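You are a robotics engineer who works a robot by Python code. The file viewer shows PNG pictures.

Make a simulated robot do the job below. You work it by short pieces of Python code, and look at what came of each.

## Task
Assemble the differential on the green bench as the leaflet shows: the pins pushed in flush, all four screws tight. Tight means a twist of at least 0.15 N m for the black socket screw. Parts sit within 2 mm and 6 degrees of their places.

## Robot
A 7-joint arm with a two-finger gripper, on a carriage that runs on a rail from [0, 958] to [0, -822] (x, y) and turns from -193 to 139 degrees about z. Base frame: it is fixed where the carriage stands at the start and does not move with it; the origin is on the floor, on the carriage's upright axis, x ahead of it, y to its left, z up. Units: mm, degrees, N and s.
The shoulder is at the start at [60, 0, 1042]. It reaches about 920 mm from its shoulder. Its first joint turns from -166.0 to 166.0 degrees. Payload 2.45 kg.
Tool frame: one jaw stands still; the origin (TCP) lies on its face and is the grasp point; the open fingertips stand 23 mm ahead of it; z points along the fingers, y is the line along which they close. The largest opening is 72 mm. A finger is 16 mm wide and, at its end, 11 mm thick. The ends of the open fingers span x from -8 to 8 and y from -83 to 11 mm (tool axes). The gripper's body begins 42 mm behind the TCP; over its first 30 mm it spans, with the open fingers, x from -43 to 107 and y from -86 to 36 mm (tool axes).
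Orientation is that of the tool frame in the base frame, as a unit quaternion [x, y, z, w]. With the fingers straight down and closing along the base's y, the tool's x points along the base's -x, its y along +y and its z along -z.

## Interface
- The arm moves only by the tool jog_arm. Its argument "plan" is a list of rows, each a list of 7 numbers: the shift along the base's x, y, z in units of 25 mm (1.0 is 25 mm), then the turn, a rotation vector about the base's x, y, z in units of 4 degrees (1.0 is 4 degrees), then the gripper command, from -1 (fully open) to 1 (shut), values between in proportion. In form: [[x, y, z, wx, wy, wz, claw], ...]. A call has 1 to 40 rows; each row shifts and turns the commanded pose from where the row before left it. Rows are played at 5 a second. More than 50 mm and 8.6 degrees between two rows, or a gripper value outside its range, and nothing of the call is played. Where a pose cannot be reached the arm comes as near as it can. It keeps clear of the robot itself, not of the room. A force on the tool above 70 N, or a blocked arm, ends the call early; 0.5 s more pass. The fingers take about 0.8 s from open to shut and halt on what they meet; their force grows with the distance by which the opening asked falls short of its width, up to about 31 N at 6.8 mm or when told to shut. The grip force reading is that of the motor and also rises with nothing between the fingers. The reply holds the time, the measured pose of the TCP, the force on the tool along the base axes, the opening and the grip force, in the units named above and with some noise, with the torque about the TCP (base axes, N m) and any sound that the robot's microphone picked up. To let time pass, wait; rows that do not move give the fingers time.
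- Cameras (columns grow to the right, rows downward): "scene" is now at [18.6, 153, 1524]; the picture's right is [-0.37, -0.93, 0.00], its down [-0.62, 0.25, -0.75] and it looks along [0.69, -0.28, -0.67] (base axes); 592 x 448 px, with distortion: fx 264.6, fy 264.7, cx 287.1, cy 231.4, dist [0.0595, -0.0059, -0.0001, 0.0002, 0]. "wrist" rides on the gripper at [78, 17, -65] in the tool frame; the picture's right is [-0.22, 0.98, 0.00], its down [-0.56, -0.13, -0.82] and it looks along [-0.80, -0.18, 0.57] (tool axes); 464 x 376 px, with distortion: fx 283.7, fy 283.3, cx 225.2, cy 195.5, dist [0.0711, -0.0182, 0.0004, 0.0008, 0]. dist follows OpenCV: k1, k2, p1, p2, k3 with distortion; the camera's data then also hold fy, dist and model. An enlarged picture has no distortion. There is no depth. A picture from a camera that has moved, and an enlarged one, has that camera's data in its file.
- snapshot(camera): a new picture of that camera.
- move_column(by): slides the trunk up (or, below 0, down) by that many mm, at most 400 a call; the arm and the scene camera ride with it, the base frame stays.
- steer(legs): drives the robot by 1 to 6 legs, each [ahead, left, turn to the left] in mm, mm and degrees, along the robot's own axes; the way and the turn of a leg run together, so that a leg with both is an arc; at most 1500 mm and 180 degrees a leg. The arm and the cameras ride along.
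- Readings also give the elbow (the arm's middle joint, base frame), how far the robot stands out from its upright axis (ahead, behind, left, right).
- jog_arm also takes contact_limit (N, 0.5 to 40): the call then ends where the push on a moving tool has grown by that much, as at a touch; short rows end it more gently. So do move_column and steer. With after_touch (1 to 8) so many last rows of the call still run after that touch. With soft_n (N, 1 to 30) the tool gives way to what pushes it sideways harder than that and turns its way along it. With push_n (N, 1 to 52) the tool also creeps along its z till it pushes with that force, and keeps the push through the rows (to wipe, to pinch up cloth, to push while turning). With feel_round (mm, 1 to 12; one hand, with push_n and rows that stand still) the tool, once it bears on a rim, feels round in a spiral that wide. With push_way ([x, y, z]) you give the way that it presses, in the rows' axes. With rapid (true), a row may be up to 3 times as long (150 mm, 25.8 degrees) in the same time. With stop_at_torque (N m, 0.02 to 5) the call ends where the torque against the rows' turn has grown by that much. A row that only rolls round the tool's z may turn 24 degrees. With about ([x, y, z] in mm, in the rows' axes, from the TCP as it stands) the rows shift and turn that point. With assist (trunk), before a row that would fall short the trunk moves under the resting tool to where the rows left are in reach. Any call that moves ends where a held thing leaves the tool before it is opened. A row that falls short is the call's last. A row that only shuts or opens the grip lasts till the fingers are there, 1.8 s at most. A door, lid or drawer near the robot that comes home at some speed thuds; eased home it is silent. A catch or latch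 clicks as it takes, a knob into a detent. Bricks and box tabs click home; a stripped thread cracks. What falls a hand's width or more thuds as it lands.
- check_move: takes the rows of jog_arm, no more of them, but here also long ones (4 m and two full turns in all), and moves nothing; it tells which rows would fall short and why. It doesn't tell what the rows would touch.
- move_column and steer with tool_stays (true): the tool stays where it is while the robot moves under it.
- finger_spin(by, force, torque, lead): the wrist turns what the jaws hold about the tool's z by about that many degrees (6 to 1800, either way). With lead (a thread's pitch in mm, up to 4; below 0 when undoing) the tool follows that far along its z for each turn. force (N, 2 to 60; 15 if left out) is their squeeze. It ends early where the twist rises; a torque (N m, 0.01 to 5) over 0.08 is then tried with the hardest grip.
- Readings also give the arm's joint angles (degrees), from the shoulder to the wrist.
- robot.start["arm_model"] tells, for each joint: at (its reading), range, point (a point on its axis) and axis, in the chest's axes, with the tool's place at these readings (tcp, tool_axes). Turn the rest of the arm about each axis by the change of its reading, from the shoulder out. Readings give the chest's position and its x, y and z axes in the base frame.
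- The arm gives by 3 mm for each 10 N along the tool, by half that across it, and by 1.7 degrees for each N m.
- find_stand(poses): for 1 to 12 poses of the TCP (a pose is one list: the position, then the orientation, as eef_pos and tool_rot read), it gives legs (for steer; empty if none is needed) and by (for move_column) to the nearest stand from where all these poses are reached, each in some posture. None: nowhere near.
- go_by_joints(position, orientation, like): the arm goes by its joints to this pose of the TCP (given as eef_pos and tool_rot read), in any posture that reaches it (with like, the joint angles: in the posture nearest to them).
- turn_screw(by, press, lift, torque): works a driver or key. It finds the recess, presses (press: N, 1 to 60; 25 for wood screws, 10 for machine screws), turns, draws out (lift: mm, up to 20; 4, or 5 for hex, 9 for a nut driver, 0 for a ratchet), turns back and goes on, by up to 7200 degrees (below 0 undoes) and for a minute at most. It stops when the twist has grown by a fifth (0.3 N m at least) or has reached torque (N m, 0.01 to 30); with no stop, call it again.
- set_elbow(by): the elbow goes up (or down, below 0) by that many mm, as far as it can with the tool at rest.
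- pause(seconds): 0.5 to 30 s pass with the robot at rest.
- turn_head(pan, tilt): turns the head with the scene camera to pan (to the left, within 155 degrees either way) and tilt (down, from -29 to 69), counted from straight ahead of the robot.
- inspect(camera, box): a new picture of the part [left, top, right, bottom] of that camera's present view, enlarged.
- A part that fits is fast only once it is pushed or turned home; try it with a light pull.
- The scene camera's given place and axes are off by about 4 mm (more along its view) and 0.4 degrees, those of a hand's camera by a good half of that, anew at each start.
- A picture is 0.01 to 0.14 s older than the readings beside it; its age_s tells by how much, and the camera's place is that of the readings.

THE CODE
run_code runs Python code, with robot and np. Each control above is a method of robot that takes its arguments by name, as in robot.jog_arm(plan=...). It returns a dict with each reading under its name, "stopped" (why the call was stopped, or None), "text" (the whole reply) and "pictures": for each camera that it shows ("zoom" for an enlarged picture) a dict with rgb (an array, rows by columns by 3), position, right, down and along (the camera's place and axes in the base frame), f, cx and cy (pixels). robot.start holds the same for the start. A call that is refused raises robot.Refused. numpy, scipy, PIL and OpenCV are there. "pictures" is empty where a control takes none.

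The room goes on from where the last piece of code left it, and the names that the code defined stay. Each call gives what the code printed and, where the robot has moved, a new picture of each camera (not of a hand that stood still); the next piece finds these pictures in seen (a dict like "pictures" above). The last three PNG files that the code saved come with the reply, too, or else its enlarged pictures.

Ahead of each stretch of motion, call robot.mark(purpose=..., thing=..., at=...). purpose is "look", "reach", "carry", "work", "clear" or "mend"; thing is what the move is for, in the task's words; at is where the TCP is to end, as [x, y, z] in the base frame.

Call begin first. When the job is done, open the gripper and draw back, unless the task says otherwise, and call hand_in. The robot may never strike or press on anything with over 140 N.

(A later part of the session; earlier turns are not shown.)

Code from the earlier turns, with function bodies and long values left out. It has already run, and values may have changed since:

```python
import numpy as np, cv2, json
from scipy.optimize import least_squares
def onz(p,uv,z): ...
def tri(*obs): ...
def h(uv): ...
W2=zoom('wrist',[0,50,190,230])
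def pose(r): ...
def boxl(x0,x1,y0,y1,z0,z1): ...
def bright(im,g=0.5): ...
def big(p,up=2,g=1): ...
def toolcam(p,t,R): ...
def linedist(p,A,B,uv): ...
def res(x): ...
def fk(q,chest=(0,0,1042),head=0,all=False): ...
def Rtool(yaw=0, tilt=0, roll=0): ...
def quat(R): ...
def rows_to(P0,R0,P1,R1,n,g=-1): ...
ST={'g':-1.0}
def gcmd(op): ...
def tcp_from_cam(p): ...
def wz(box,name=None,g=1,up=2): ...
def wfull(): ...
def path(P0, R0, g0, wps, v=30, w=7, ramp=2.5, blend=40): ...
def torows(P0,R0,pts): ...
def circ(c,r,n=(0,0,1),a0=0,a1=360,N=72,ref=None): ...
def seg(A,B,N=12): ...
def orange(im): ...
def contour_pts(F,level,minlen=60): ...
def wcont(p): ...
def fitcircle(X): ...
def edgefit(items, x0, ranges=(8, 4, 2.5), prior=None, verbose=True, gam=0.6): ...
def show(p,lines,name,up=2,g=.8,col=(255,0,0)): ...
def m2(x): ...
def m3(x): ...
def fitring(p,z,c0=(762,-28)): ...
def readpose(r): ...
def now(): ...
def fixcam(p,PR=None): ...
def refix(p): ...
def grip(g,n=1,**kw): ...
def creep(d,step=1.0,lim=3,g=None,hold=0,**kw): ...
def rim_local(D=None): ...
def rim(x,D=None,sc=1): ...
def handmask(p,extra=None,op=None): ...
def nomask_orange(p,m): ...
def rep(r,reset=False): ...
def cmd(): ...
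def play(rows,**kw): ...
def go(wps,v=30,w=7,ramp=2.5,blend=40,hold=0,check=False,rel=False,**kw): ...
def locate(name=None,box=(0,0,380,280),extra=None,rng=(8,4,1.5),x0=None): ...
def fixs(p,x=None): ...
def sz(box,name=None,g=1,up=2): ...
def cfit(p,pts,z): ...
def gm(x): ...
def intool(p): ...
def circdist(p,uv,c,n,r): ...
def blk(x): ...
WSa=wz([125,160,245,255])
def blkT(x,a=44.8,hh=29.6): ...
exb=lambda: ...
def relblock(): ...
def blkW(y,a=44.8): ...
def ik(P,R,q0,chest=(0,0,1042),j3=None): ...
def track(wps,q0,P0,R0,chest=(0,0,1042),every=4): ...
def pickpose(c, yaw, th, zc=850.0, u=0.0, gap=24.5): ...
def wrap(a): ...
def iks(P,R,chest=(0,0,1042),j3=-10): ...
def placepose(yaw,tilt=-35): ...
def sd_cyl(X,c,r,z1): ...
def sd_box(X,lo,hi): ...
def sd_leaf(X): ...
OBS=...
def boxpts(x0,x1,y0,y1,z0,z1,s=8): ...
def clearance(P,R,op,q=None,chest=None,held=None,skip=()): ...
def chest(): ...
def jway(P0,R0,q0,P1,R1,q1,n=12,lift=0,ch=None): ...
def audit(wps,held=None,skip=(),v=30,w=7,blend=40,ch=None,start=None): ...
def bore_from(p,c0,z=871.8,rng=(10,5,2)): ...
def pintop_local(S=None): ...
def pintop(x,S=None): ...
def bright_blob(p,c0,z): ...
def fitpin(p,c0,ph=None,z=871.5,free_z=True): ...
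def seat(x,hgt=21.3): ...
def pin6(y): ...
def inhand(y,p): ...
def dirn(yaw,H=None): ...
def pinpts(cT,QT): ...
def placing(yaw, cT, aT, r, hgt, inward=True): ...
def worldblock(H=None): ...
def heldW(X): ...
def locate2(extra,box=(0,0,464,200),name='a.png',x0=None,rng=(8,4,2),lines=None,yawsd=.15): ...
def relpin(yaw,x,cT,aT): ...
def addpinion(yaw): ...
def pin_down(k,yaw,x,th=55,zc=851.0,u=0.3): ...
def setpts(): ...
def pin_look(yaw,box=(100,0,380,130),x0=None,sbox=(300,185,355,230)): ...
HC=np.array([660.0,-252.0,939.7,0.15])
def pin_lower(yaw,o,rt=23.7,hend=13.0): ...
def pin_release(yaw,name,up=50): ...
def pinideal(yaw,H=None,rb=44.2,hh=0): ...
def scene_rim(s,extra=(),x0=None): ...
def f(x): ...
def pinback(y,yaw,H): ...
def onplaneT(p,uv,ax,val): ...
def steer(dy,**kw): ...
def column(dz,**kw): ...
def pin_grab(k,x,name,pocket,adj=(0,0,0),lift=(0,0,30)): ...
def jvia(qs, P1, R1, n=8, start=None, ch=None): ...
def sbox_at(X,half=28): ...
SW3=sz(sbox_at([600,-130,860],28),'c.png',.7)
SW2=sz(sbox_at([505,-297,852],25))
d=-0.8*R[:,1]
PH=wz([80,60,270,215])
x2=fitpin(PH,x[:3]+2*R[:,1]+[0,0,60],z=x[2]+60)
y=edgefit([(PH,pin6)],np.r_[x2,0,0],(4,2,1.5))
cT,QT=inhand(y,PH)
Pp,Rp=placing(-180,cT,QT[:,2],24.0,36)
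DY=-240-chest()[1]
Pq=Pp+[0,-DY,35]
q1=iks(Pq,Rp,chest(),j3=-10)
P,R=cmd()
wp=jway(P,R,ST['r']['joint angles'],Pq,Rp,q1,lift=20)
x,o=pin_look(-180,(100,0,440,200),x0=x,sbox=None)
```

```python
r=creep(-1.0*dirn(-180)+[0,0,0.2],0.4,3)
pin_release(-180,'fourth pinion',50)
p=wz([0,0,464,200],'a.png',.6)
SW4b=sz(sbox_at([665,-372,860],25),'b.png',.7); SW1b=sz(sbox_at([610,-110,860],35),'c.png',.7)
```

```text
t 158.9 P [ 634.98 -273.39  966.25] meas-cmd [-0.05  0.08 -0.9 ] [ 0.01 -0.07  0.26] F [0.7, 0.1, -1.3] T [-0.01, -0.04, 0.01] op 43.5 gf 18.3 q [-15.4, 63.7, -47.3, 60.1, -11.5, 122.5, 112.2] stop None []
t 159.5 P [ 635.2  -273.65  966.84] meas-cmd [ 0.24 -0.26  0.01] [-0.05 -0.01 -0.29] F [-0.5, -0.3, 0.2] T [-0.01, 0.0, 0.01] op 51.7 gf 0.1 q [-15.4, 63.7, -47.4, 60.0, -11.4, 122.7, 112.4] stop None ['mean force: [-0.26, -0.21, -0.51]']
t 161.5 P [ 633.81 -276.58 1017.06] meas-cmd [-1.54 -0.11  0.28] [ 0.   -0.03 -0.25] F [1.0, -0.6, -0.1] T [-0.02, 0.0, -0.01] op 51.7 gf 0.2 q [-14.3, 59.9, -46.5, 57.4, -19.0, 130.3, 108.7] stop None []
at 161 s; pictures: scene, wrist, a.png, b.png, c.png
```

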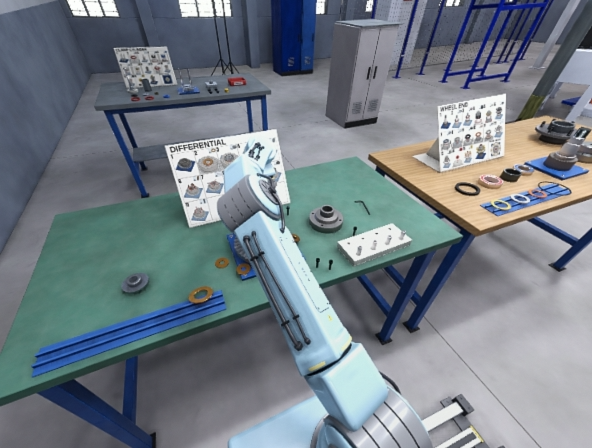

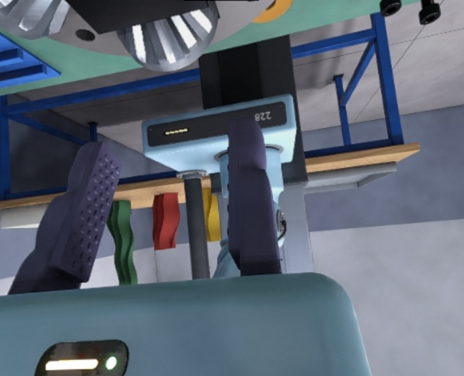

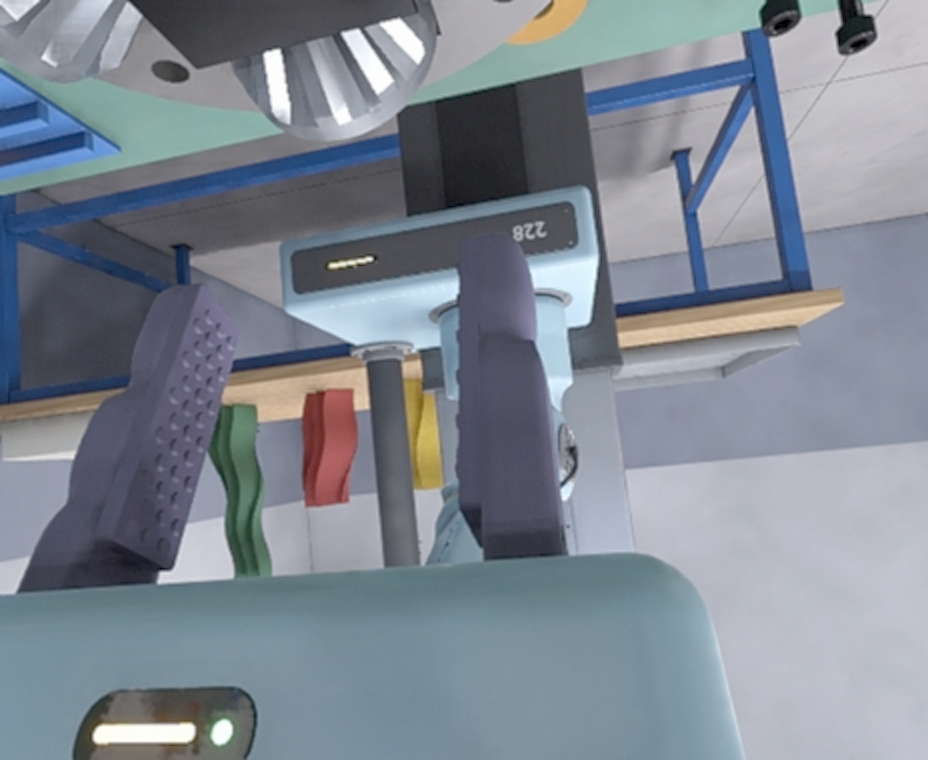

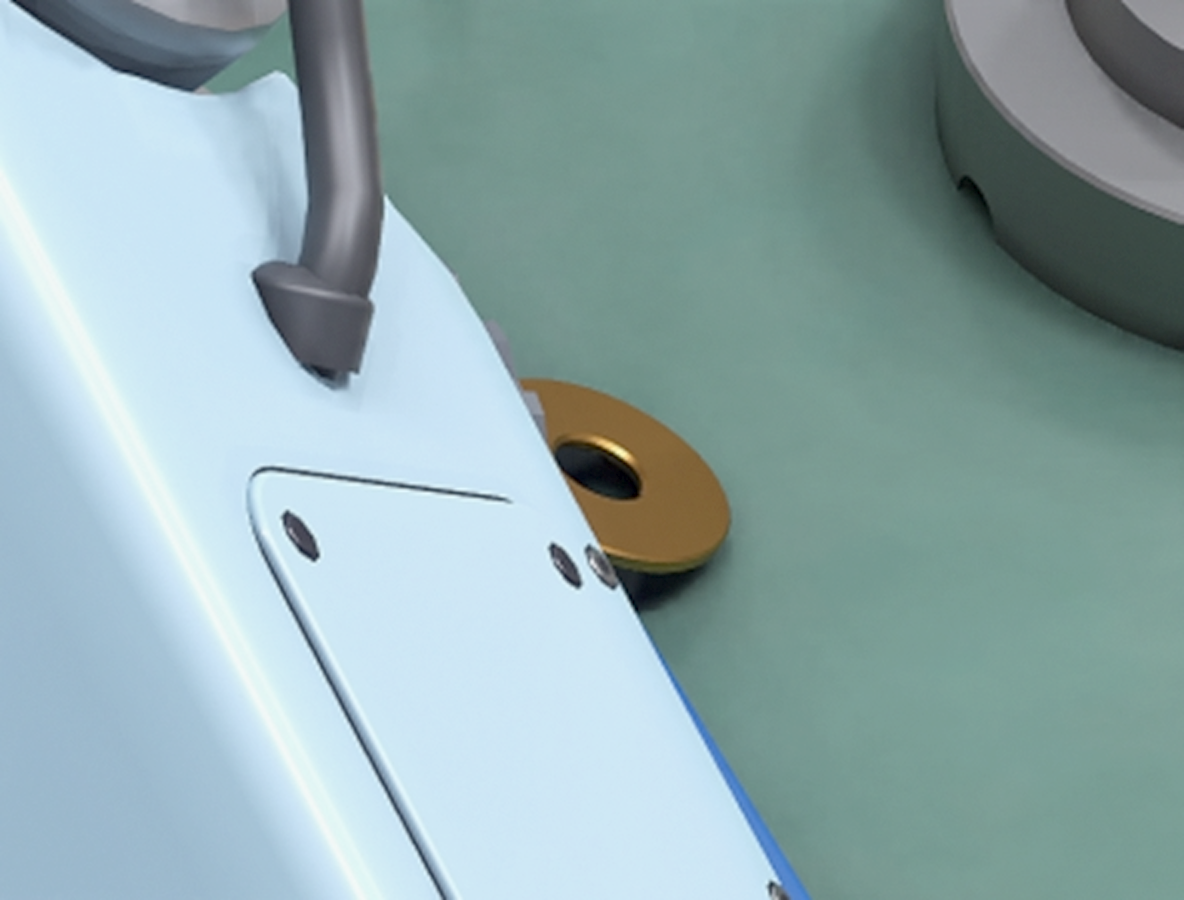

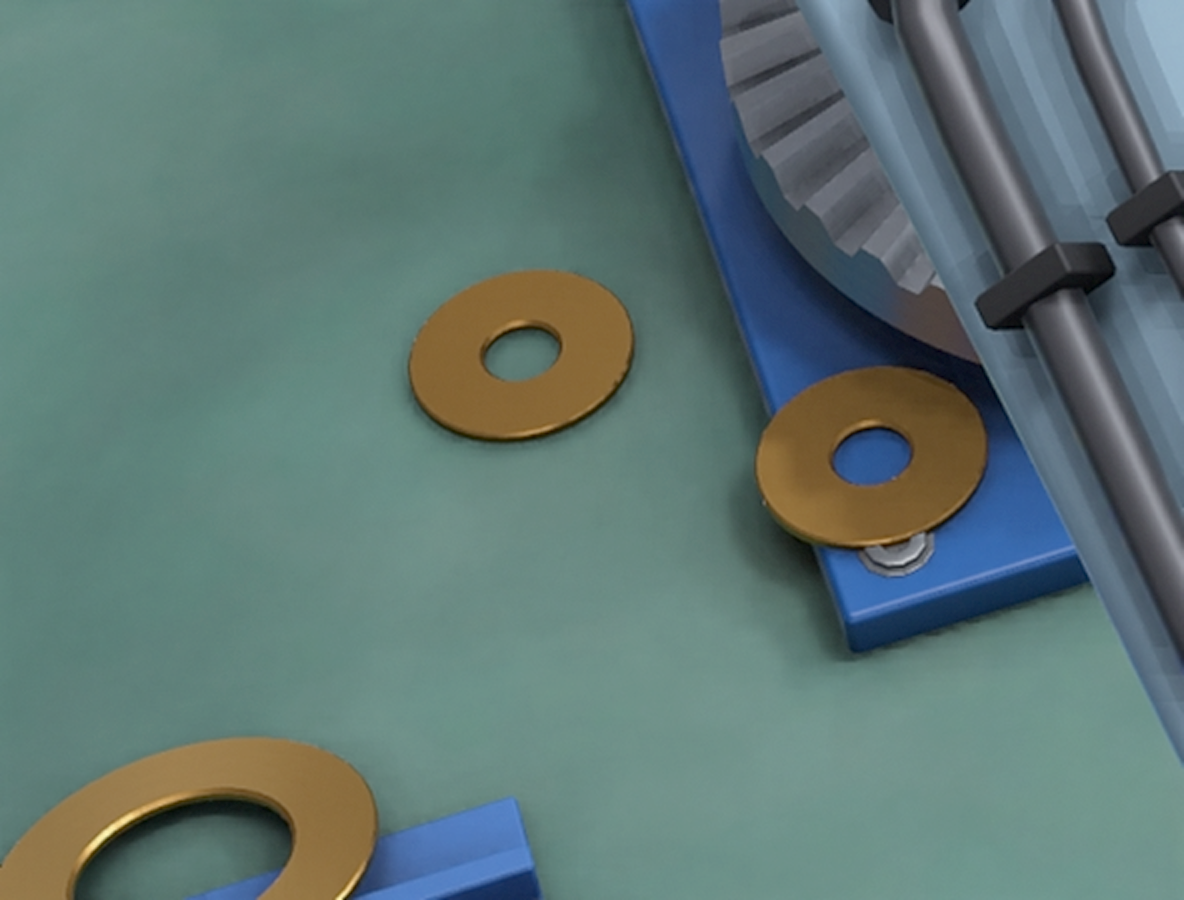

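```python
def ring_fit(views,c0,n0=(0,0),R=None,free_tilt=True,zfix=None,tol=2.5,rin=None,verbose=True):
    # outline of the orange top face (outer and inner edge) in one or more pictures
    C=[np.vstack(wcont(p)[:6]) for p in views]; x=np.r_[c0,n0,R or 22.0,rin or 7.4]
    def dist(x,p,uv): return circdist(p,uv,x[:3],[x[3],x[4],1.],0)
    for t in (tol*2,tol,tol/2,tol/3):
        S=[]
        for p,uv in zip(views,C):
            d=dist(x,p,uv); S.append((uv[abs(d-x[5])<t],uv[abs(d-x[6])<t]))
        def f(x):
            r=[np.r_[dist(x,p,a)-x[5],dist(x,p,b)-x[6] if len(b)>1 else []] for p,(a,b) in zip(views,S)]
            pr=[]
            if not free_tilt: pr+=list((x[3:5]-n0)*1e4)
            if zfix is not None: pr+=[(x[2]-zfix)*300]
            if R is not None: pr+=[(x[5]-R)*300]
            return np.r_[np.concatenate(r),pr]
        def loss(z):
            k=len(z)-NP; o=np.empty((3,len(z))); s=.15**2; o[0]=s*np.log1p(z/s);o[1]=1/(1+z/s);o[2]=-1/s/(1+z/s)**2
            o[0,k:]=z[k:];o[1,k:]=1;o[2,k:]=0; return o
        NP=(0 if free_tilt else 2)+(zfix is not None)+(R is not None)
        o=least_squares(f,x,loss=loss); x=o.x
    if verbose: print('ring',x[:3],'tilt',np.degrees(np.arctan(x[3:5])),'R',x[5:],'n',len(o.fun),'med',np.median(abs(o.fun)).round(3))
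    return x
w1=ring_fit([SW3,SW1b],[650,-98,852],free_tilt=False)
w3=ring_fit([SW3,SW1b],[585,-157,864]); ring_fit([WSa],[585,-157,864],R=w1[5])
w2=ring_fit([SW2],[505,-297,852],free_tilt=False,zfix=852)
W2f=fixcam(W2,(np.array([371.8,-242.1,1137.3]),Rtool()))
print(tri((SW4b,h((598,467))),(W2f,h((863,484)))))
c=tri((SW4b,h((598,467))),(W2f,h((863,484))))[0]
w4=ring_fit([SW4b,W2f],c,(0,-.4),R=w1[5])
show(SW4b,[circ(w4[:3],w4[5],[w4[3],w4[4],1]),circ(w4[:3],w4[6],[w4[3],w4[4],1])],'a.png'); show(W2f,[circ(w4[:3],w4[5],[w4[3],w4[4],1]),circ(w4[:3],w4[6],[w4[3],w4[4],1])],'b.png')
```

```text
ring [ 651.36 -100.44  850.64] tilt [-0. -0.] R [23.05  7.36] n 783 med 0.174
ring [ 588.4 -158.7  862. ] tilt [-1.15  0.59] R [22.75  7.47] n 812 med 0.121
ring [ 590.64 -156.3   861.13] tilt [-1.19  0.15] R [23.05  7.54] n 712 med 0.067
ring [ 503.92 -298.51  852.  ] tilt [-0.  0.] R [22.98  7.22] n 511 med 0.152
(array([ 665.16, -368.94,  858.67]), [1.32, 1.32])
ring [ 685.12 -379.27  837.93] tilt [ -1.52 -24.2 ] R [23.05  6.46] n 278 med 0.071
at 161 s; pictures: a.png, b.png
```

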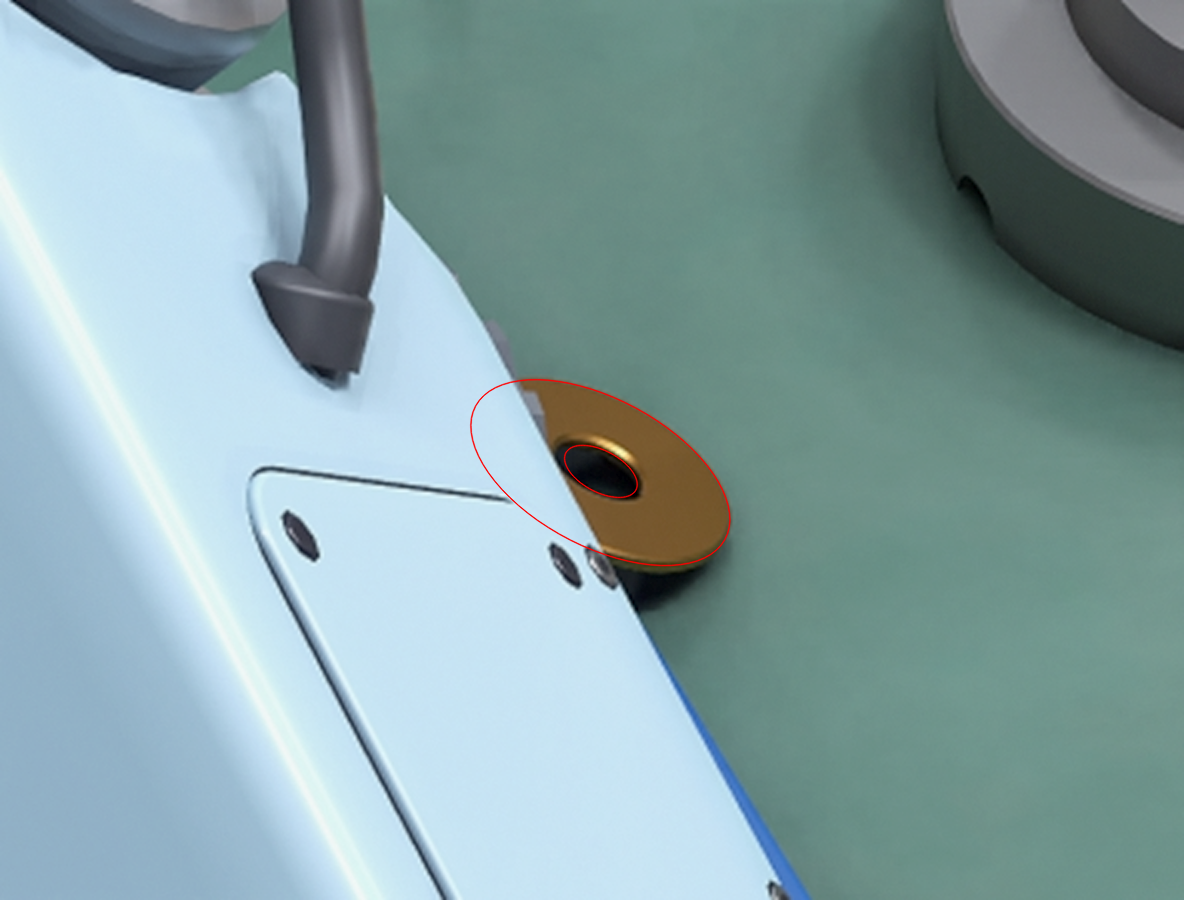

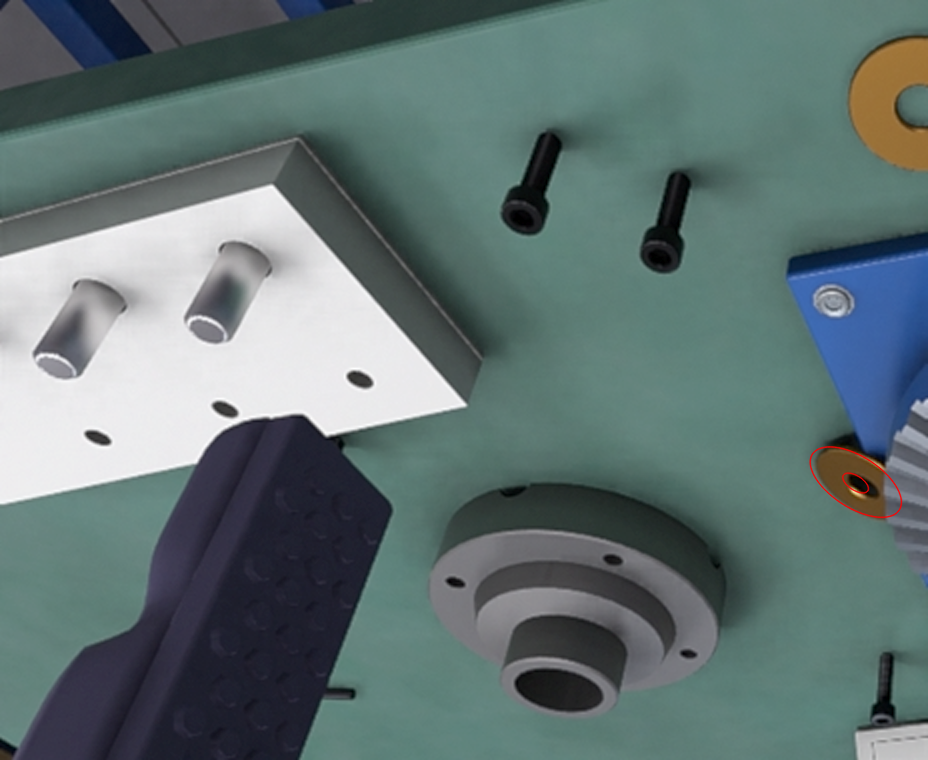

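```python
WS={'W1':np.array([650.5,-100,852.2]),'W2':np.array([504,-298.5,852.2]),'W3':np.array([588,-158,863])}
OBS['plate']=lambda X:sd_box(X,[552,-361,850],[768,-143,860.5])
def wplace(yaw,th,inward=True,r=45.7,hh=12):
    R=Rtool(yaw+HC[3]+(0 if inward else 180),-(90-th)); s,c=np.sin(np.radians(th)),np.cos(np.radians(th))
    cT=np.array([-8,-22,23.])+1.1*np.array([s,0,-c]); return HC[:3]+r*dirn(yaw)+[0,0,hh]-R@cT,R
for cz in (1042,950):
    ch=(0,-230,cz); print('trunk',cz)
    for yaw in (0,90,-90,180):
        print(' slot',yaw,'in',iks(*wplace(yaw,58),ch,0),'out',iks(*wplace(yaw,58,False),ch,0))
    for k,ys in (('W1',(90,110,130,150,180,-160)),('W2',(120,140,160,-160,-140,-120)),('W3',(110,130,150,170))):
        for yaw in ys:
            Pa,Ra=pickpose(WS[k],yaw,58,WS[k][2]-2.2); c=clearance(Pa,Ra,52,skip=('bench',)+(('plate','ring') if k=='W3' else ()))
            print(' ',k,yaw,iks(Pa,Ra,ch,0),c['finger'],c['body'])
```

```text
trunk 1042
 slot 0 in [ 0. 39.  0. 99. -3. 12. -4.] out None
 slot 90 in [   9.   45.    0.   86.   17.   71. -140.] out [-13.  52.  -0.  71. -57.  82.  95.]
 slot -90 in [ -4.  50.  -0.  75. -57.  74.  92.] out [  18.   48.    0.   80.   11.   79. -147.]
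 slot 180 in [  4.  57.  -0.  59. -42. 118. 137.] out [  0.  30.   0. 118.   0.   0.  -0.]
  W1 90 [-28.  66.  -0.  70. -80. 101. -70.] ('plate', 34.7) ('bigwasher', 20.6)
  W1 110 [-29.  60.  -0.  87. -87.  81. -59.] ('plate', 22.5) ('bigwasher', 0.4)
  W1 130 [ -28.   55.   -0.  101. -104.   66.  -47.] ('plate', 13.0) ('bigwasher', -0.3)
  W1 150 [ -24.   52.   -0.  111. -130.   58.  -33.] ('plate', 7.2) ('bigwasher', 5.5)
  W1 180 [ -14.   50.   -0.  119. -178.   55.  -18.] ('plate', 5.8) ('plate', 3.5)
  W1 -160 [ -7.  50.  -0. 118. 150.  54. -10.] ('plate', 2.2) ('ring', -9.9)
  W2 120 [ -11.   47.   -0.  136. -130.   69.  -16.] ('plate', 9.5) ('ring', 24.3)
  W2 140 [  -4.   47.   -0.  144. -162.   78.  -14.] ('plate', 16.0) ('ring', 47.5)
  W2 160 None ('plate', 26.5) ('ring', 71.4)
  W2 -160 [ 27.  47.  -0. 139. 115.  73. -25.] ('plate', 27.5) ('s1', 33.4)
  W2 -140 [ 31.  48.  -0. 129.  89.  67. -14.] ('plate', 17.9) ('s1', 13.0)
  W2 -120 [ 31.  50.   0. 117.  62.  69.  -4.] ('plate', 11.9) ('s1', -4.7)
  W3 110 [-27.  52.  -0. 106. -92.  74. -45.] ('case', 38.5) ('rack', 12.9)
  W3 130 [ -25.   48.   -0.  118. -114.   65.  -33.] ('case', 45.5) ('rack', 21.5)
  W3 150 [ -20.   46.   -0.  127. -144.   63.  -23.] ('case', 35.2) ('bigwasher', 27.1)
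  W3 170 [ -12.   46.   -0.  133. -175.   66.  -19.] ('case', 23.7) ('rack', 24.6)
trunk 950
 slot 0 in [ 0. 31. -0. 94. -6. 26. -7.] out None
 slot 90 in [   9.   39.    0.   80.   10.   83. -137.] out [-13.  46.  -0.  65. -60.  94.  83.]
 slot -90 in [ -4.  44.  -0.  69. -59.  86.  81.] out [  18.   42.    0.   74.    4.   92. -146.]
 slot 180 in [  4.  53.  -0.  52. -54. 137. 124.] out [  0.  21.   0. 113.  -4.  17.  -5.]
  W1 90 [-28.  57.  -0.  71. -83. 108. -78.] ('plate', 34.7) ('bigwasher', 20.6)
  W1 110 [-29.  50.  -0.  88. -86.  86. -69.] ('plate', 22.5) ('bigwasher', 0.4)
  W1 130 [-28.  44.  -0. 102. -98.  67. -59.] ('plate', 13.0) ('bigwasher', -0.3)
  W1 150 [ -24.   40.   -0.  113. -120.   53.  -45.] ('plate', 7.2) ('bigwasher', 5.5)
  W1 180 [ -14.   37.   -0.  121. -171.   42.  -20.] ('plate', 5.8) ('plate', 3.5)
  W1 -160 [ -7.  38.  -0. 119. 149.  41.  -1.] ('plate', 2.2) ('ring', -9.9)
  W2 120 [ -11.   32.   -0.  137. -119.   64.  -30.] ('plate', 9.5) ('ring', 24.3)
  W2 140 [  -4.   29.   -0.  146. -151.   64.  -22.] ('plate', 16.0) ('ring', 47.5)
  W2 160 None ('plate', 26.5) ('ring', 71.4)
  W2 -160 [ 27.  31.  -0. 140. 112.  61.  -8.] ('plate', 27.5) ('s1', 33.4)
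  W2 -140 [ 31.  34.  -0. 130.  82.  63.   2.] ('plate', 17.9) ('s1', 13.0)
  W2 -120 [ 31.  38.   0. 119.  55.  72.   7.] ('plate', 11.9) ('s1', -4.7)
  W3 110 [-27.  41.  -0. 107. -89.  78. -57.] ('case', 38.5) ('rack', 12.9)
  W3 130 [ -25.   36.   -0.  119. -106.   64.  -47.] ('case', 45.5) ('rack', 21.5)
  W3 150 [ -20.   33.   -0.  128. -132.   55.  -34.] ('case', 35.2) ('bigwasher', 27.1)
  W3 170 [ -12.   31.   -0.  134. -166.   51.  -22.] ('case', 23.7) ('rack', 24.6)
at 161 s; pictures: none, as the robot has not moved
```

```python
Pa,Ra=pickpose(WS['W2'],-148,58,850.3,-0.7,24.7); hov=Pa-8*Ra[:,2]+[0,0,15]; H2_=hov+[0,0,90]
P,R=cmd(); up=P+[-15,0,15]; q1=iks(H2_,Ra,chest(),j3=-20); print(q1)
wp=[(up,R)]+jway(up,R,ST['r']['joint angles'],H2_,Ra,q1,lift=25); wp[-1]=(H2_,Ra,gcmd(52))
audit(wp,w=7.5,blend=25); print(clearance(hov,Ra,52),clearance(Pa,Ra,52,skip=('bench',)))
```

```text
[ 14.  31. -20. 135.  87.  72.   1.]
20 rows; maxstep [1. 2. 0. 5. 7. 3. 9.] ikerr 0.0 minJ6 92.0 end [ -6.  38. -46. 135.  81.  92.  -1.] 
 {'finger': ('set-180', 41.3, 0), 'body': ('set0', 67.8, 3), 'wrist': ('s2', 124.1, 17), 'arm': ('s2', 147.5, 16)}
every row is in reach
{'finger': ('bench', 19.5), 'body': ('bench', 28.0), 'wrist': ('s2', 54.5)} {'finger': ('plate', 20.7), 'body': ('s1', 20.4), 'wrist': ('s2', 40.7)}
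at 161 s; pictures: scene, wrist
```

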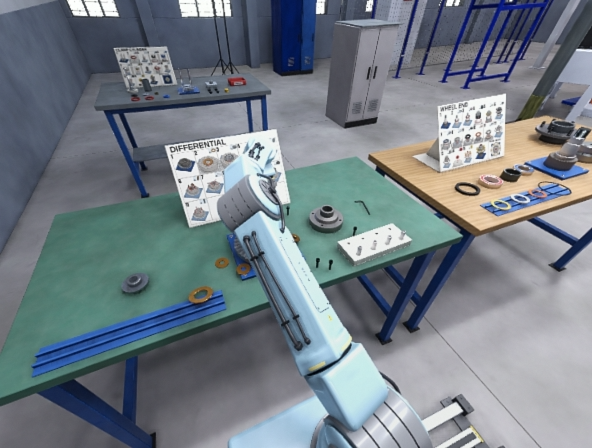

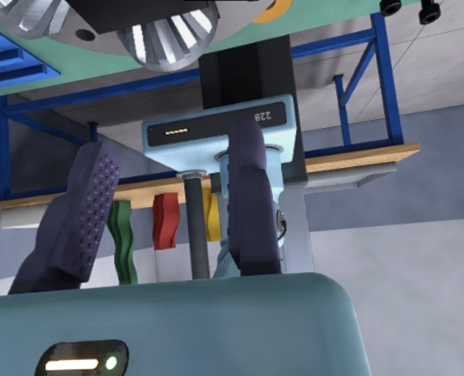

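```python
Pa,Ra=pickpose(WS['W2'],-152,58,850.3,-0.7,24.7); hov=Pa-8*Ra[:,2]+[0,0,15]; H2_=hov+[0,0,90]
wp=[(up,R)]+jway(up,R,ST['r']['joint angles'],H2_,Ra,q1,lift=25); wp[-1]=(H2_,Ra,gcmd(52))
audit(wp,w=7.5,blend=25)
robot.mark(purpose='reach',thing='first small washer',at=Pa.round().tolist())
r=go(wp,w=7.5,blend=25)
WO=wz([0,0,464,280],'b.png',.7)
r=column(-90)
p=wz([110,60,290,215]); w=ring_fit([p],WS['W2'],free_tilt=False,zfix=852.0); show(p,[circ(w[:3],w[5]),circ(w[:3],w[6])],'a.png'); WA=p
```

```text
20 rows; maxstep [1. 2. 0. 5. 8. 3. 9.] ikerr 0.0 minJ6 90.0 end [ -7.  38. -46. 137.  86.  90.   0.] 
 {'finger': ('set-180', 41.4, 0), 'body': ('set0', 67.8, 3), 'wrist': ('set-90', 124.0, 6), 'arm': ('s2', 149.4, 16)}
every row is in reach
t 165.9 P [ 495.23 -330.98  977.99] meas-cmd [-1.89 -0.81 -0.65] [-0.23  0.01 -0.1 ] F [-0.3, 0.7, -0.5] T [-0.01, -0.02, 0.01] op 51.7 gf 0.0 q [4.0, 32.4, -31.8, 137.1, 90.0, 78.1, 0.5] stop None []
t 167.5 P [ 495.49 -330.42  889.37] meas-cmd [-0.98  0.03  0.96] [-0.14  0.   -0.08] F [-0.3, -0.2, 0.1] T [-0.02, -0.02, -0.02] op 51.7 gf 0.0 q [3.3, 32.7, -32.8, 137.1, 89.7, 78.8, 0.6] stop None []
[-0.1, -231.6, 951.7]
ring [ 503.55 -299.06  852.  ] tilt [-0. -0.] R [22.76  7.51] n 691 med 0.082
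at 168 s; pictures: scene, wrist, b.png, a.png
```

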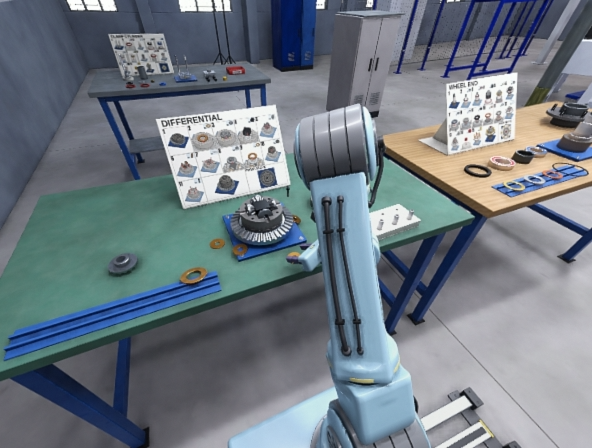

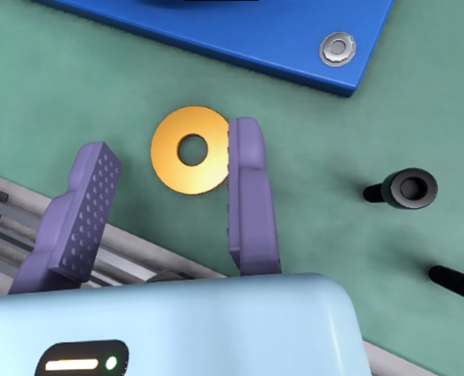

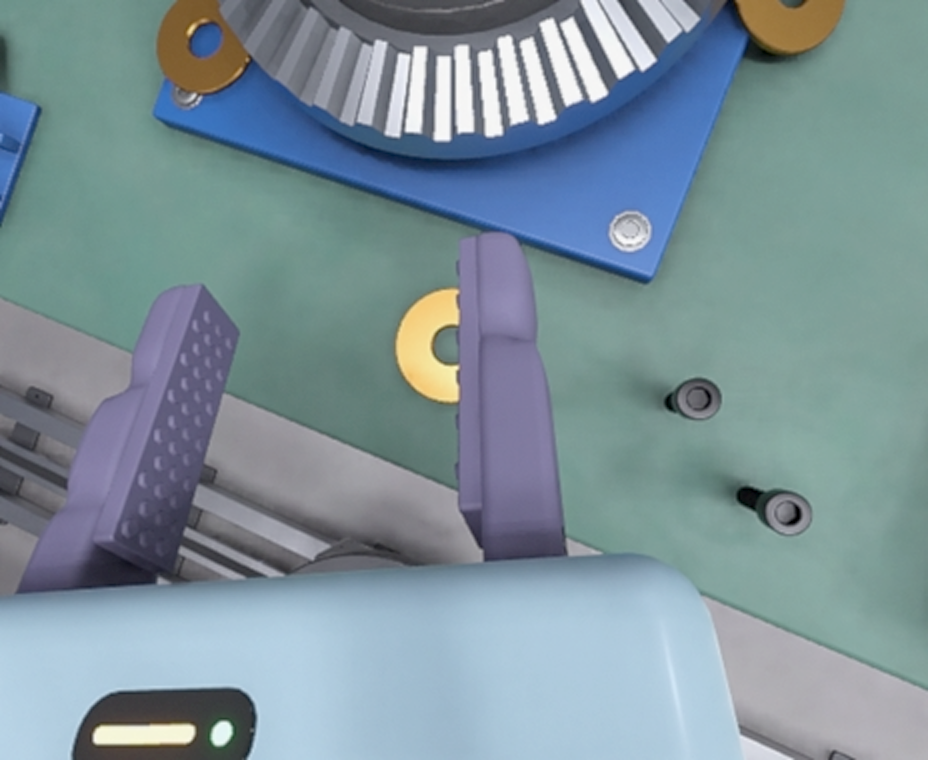

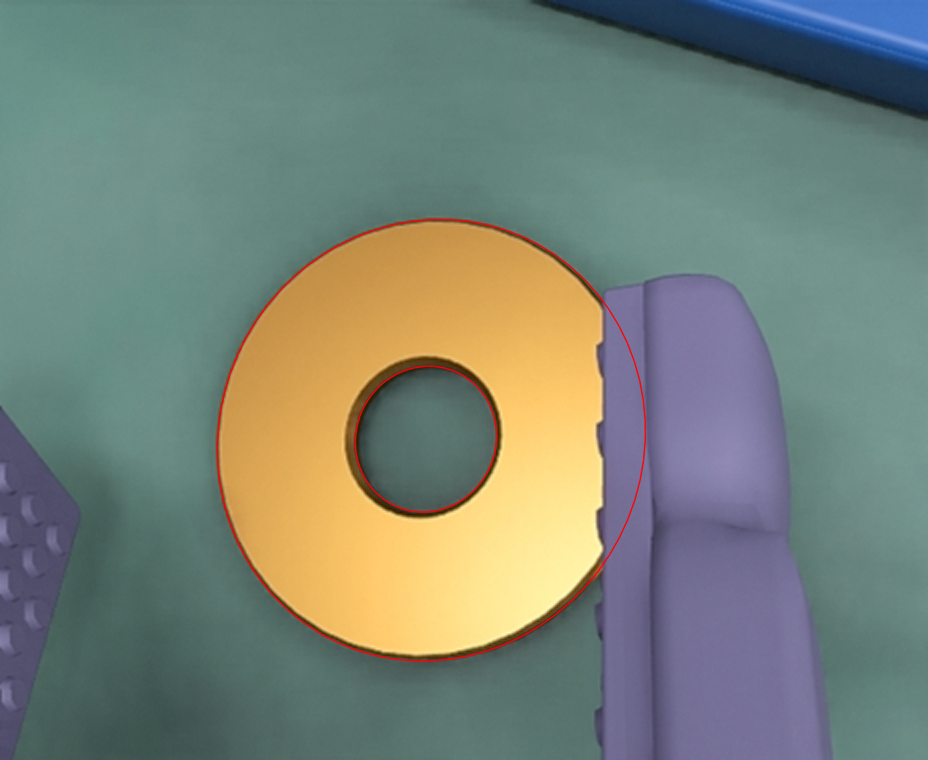

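```python
s=sz(sbox_at(HC[:3]+[0,0,5],26)); xs=scene_rim(s); show(s,rim(xs)+sum([pinideal(k,xs) for k in(0,90,180,-90)],[])+blkW(xs+[0,0,14.6,0]),'b.png',g=.6)
y=edgefit([(s,lambda y:pinback(y,180,xs))],[44.5,0,0],(5,3,1.5))
WR=22.6
def wseat(w,th=2.2):
    P,R=now(); c1=P+R@[-8,0,23]; back=-R[:,2].copy(); back[2]=0; back/=np.linalg.norm(back); d=c1-w[:3]
    print('corner under top face',round(-d[2],2),'short by',round(d@back,2),'jaw from centre',round(d@R[:,1],2)); return -d[2],d@back,d@R[:,1]
Pa,Ra=pickpose(w[:3],-152,58,850.0,-0.7,25)
r=go([(Pa+[0,0,9],Ra),(Pa+[0,0,3],Ra)],v=6,ramp=1.5,blend=4,contact_limit=4)
if not r['stopped']: r=creep((0,0,-5.5),0.6,2.5)
p=wz([90,70,270,225]); w=ring_fit([p],w[:3],free_tilt=False,R=22.76); show(p,[circ(w[:3],w[5]),circ(w[:3],w[6])],'a.png'); wseat(w)
```

```text
fit [ 655.62 -252.2   943.4     0.  ] n 228 med 0.25
fit [45.12  0.68  6.88] n 56 med 0.48
t 168.9 P [ 503.1  -329.25  871.57] meas-cmd [ 0.85 -1.6  -0.5 ] [-0.19  0.03 -0.13] F [0.0, 0.3, 0.1] T [0.0, 0.01, -0.01] op 51.7 gf 0.0 q [3.6, 35.7, -31.5, 136.4, 91.6, 80.3, -1.7] stop None []
t 170.7 P [ 502.14 -328.6   868.9 ] meas-cmd [-0.41 -0.38  2.51] [-0.01  0.06 -0.11] F [0.6, 0.3, 0.6] T [0.05, -0.02, 0.0] op 51.7 gf 0.0 q [3.7, 36.1, -31.3, 136.4, 91.8, 80.6, -2.1] stop stopped in row 7: the force on the tool changed by as much as was asked; the commanded pose now lies on the row's line, as far along as the tool got []
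ring [ 503.52 -299.25  850.83] tilt [-0. -0.] R [22.76  7.54] n 884 med 0.08
corner under top face 0.92 short by -0.31 jaw from centre 25.3
at 171 s; pictures: scene, wrist, b.png, a.png
```

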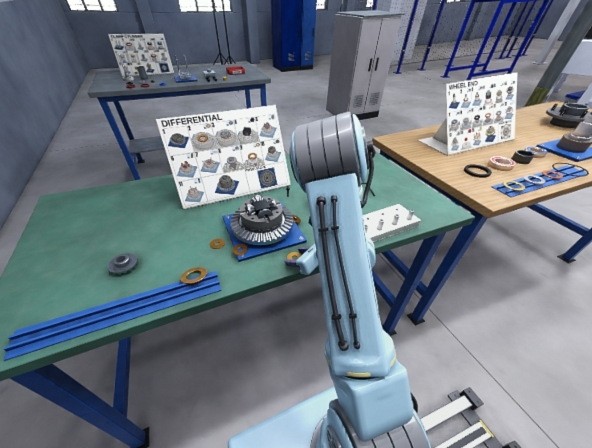

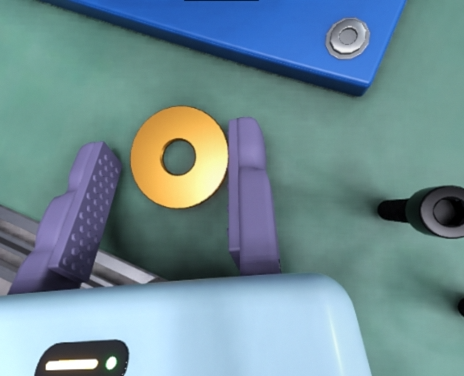

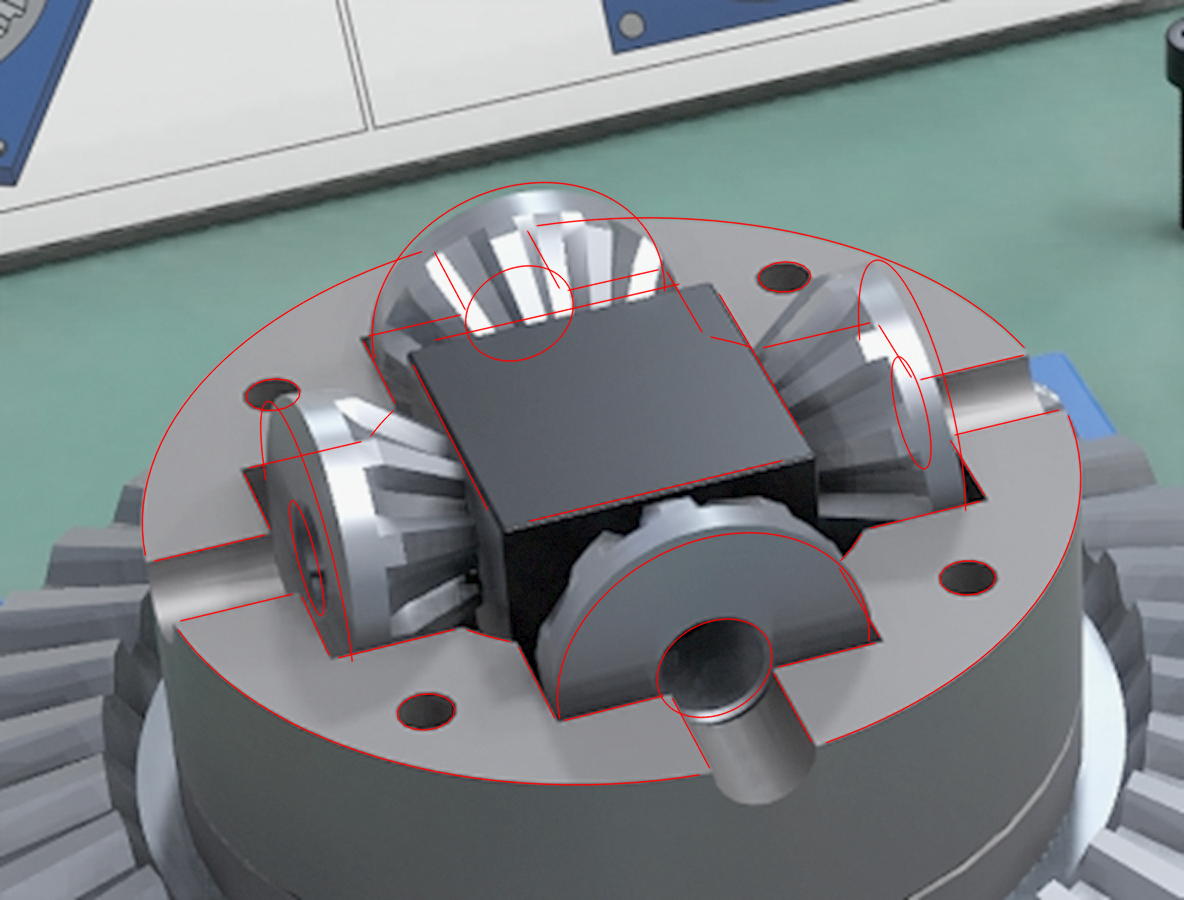

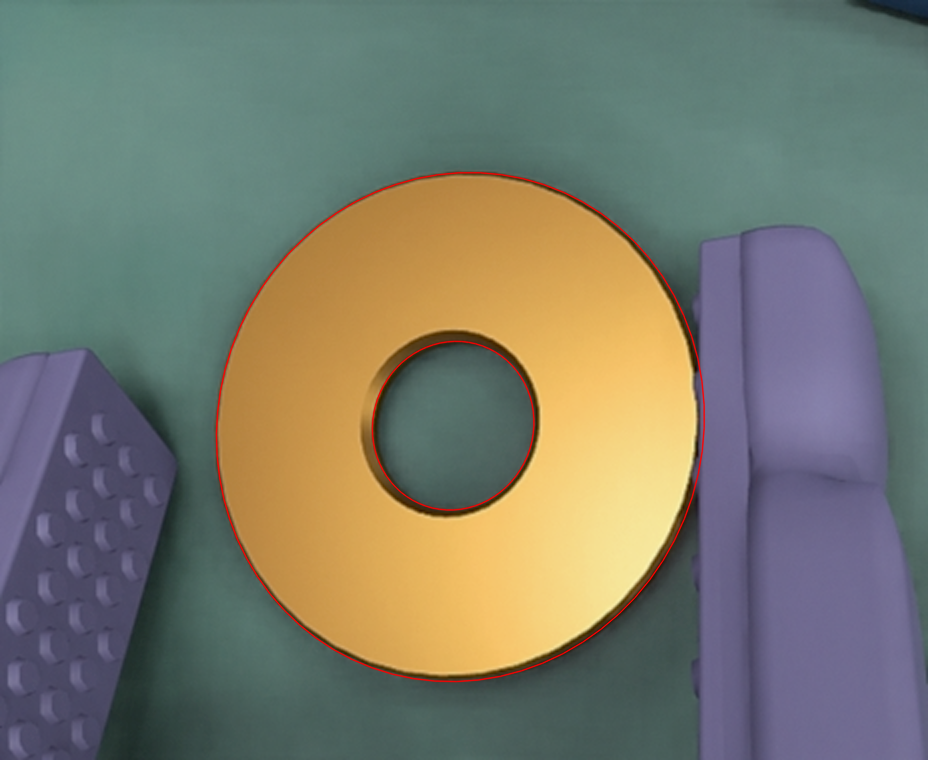

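```python
P,R=now(); d=0.4*np.r_[R[:2,2],0]/np.linalg.norm(R[:2,2])+[0,0,-0.2]
r=play([list(d/25/2)+[0,0,0,gcmd(o)] for o in (50,48)]+[[0,0,0,0,0,0,gcmd(o)] for o in (46,44,42,42)])
p=wz([90,70,270,225]); w=ring_fit([p],w[:3]+2.7*R[:,1],free_tilt=False,R=22.76); wseat(w)
robot.mark(purpose='carry',thing='first small washer',at=wplace(0,58)[0].round().tolist())
P,R=cmd(); r=go([(P+[0,0,25],)],v=12,ramp=1.5)
WH=wz([90,70,270,225]); w2_=ring_fit([WH],w[:3]+[0,0,25],R=22.76); show(WH,[circ(w2_[:3],w2_[5],[w2_[3],w2_[4],1]),circ(w2_[:3],w2_[6],[w2_[3],w2_[4],1])],'a.png'); wseat(w2_)
```

```text
t 172.9 P [ 502.55 -328.27  868.54] meas-cmd [ 0.06  0.17 -0.21] [-0.02 -0.03 -0.05] F [0.1, 0.7, 0.8] T [0.02, 0.05, 0.05] op 44.8 gf 12.9 q [3.6, 36.1, -31.3, 136.3, 91.9, 80.5, -2.0] stop None ['mean force: [0.08, -0.03, 0.21]']
ring [ 503.84 -301.94  850.42] tilt [-0. -0.] R [22.76  7.5 ] n 814 med 0.079
corner under top face 0.87 short by -1.82 jaw from centre 22.69
t 174.0 P [ 502.17 -328.24  893.69] meas-cmd [-0.42  0.18  0.02] [-0.03 -0.    0.06] F [0.0, 0.0, 0.0] T [-0.03, -0.02, 0.0] op 44.8 gf 13.5 q [2.4, 32.1, -32.8, 136.2, 90.1, 77.6, 2.6] stop None []
ring [ 503.46 -301.76  874.86] tilt [ 0.16 -1.49] R [22.76  7.41] n 810 med 0.055
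corner under top face 0.17 short by -1.71 jaw from centre 22.8
at 174 s; pictures: scene, wrist, a.png
```

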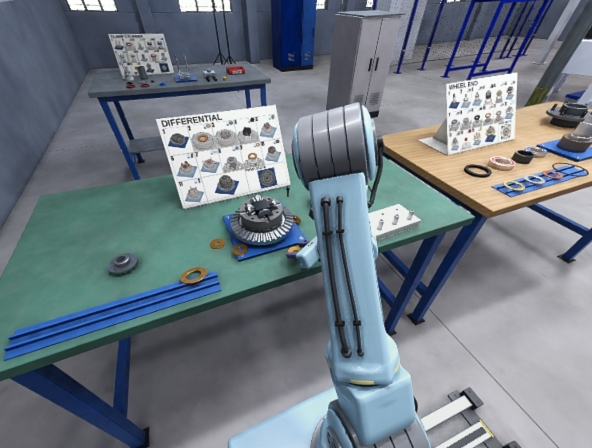

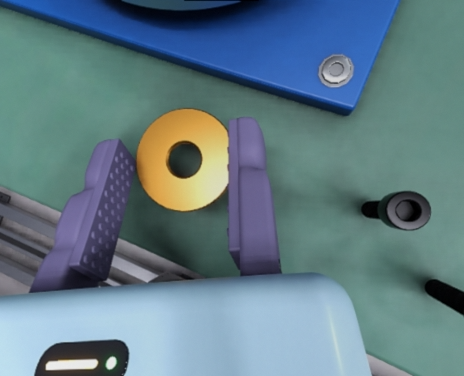

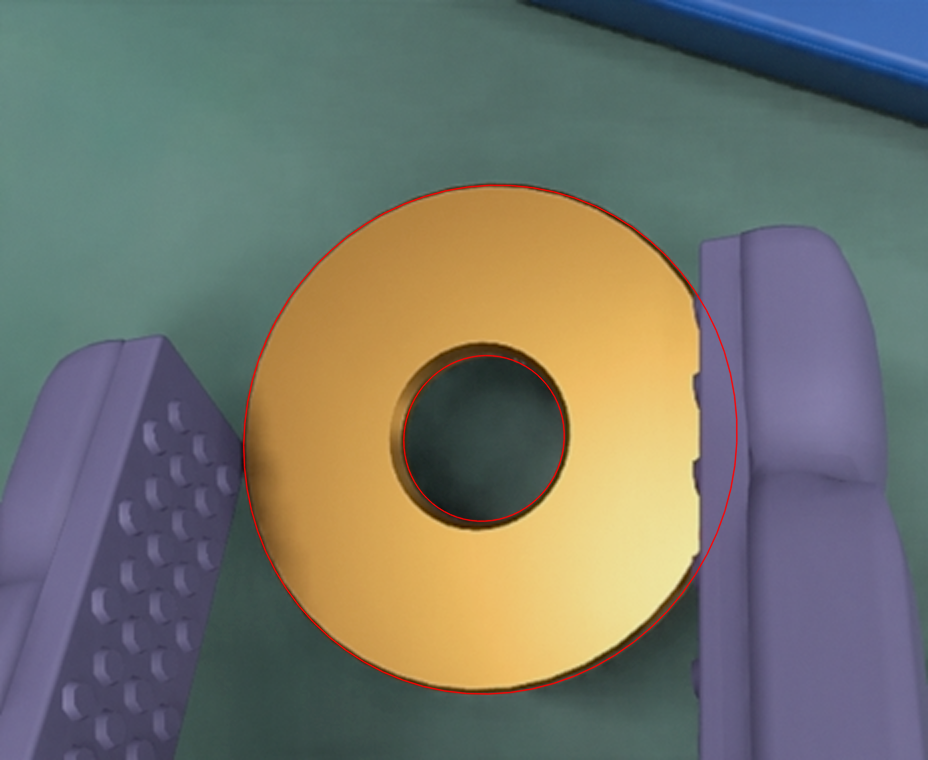

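```python
def wmod(x,ro,ri): 
    n=[np.tan(np.radians(x[3])),np.tan(np.radians(x[4])),1]; return [circ(x[:3],ro,n,N=80),circ(x[:3],ri,n,N=40)]
p['mask']=handmask(p); WH['mask']=handmask(WH)
zt=(p['P']+p['R']@[-8,0,23])[2]+2.0
cal=edgefit([(p,lambda x:wmod([x[0],x[1],zt,0,0],x[2],x[3]))],[w[0],w[1],22.1,8.3],(5,3,1.5))
WRO,WRI=cal[2:]
y0=edgefit([(p,lambda x:wmod(x,WRO,WRI))],[cal[0],cal[1],zt,0,0],(3,1.5))
y=edgefit([(WH,lambda x:wmod(x,WRO,WRI))],[w2_[0],w2_[1],zt+25,0,0],(6,3,1.5)); show(WH,wmod(y,WRO,WRI),'a.png'); wseat(y)
s=sz(sbox_at(y[:3],15)); show(s,wmod(y,WRO,WRI),'b.png')
```

```text
fit [ 503.84 -302.05   22.14    8.27] n 95 med 0.03
fit [ 503.83 -302.08  851.68   -0.06    0.37] n 96 med 0.04
fit [ 503.41 -302.06  876.84    0.02    0.44] n 96 med 0.01
corner under top face 2.14 short by -1.9 jaw from centre 22.57
at 174 s; pictures: a.png, b.png
```

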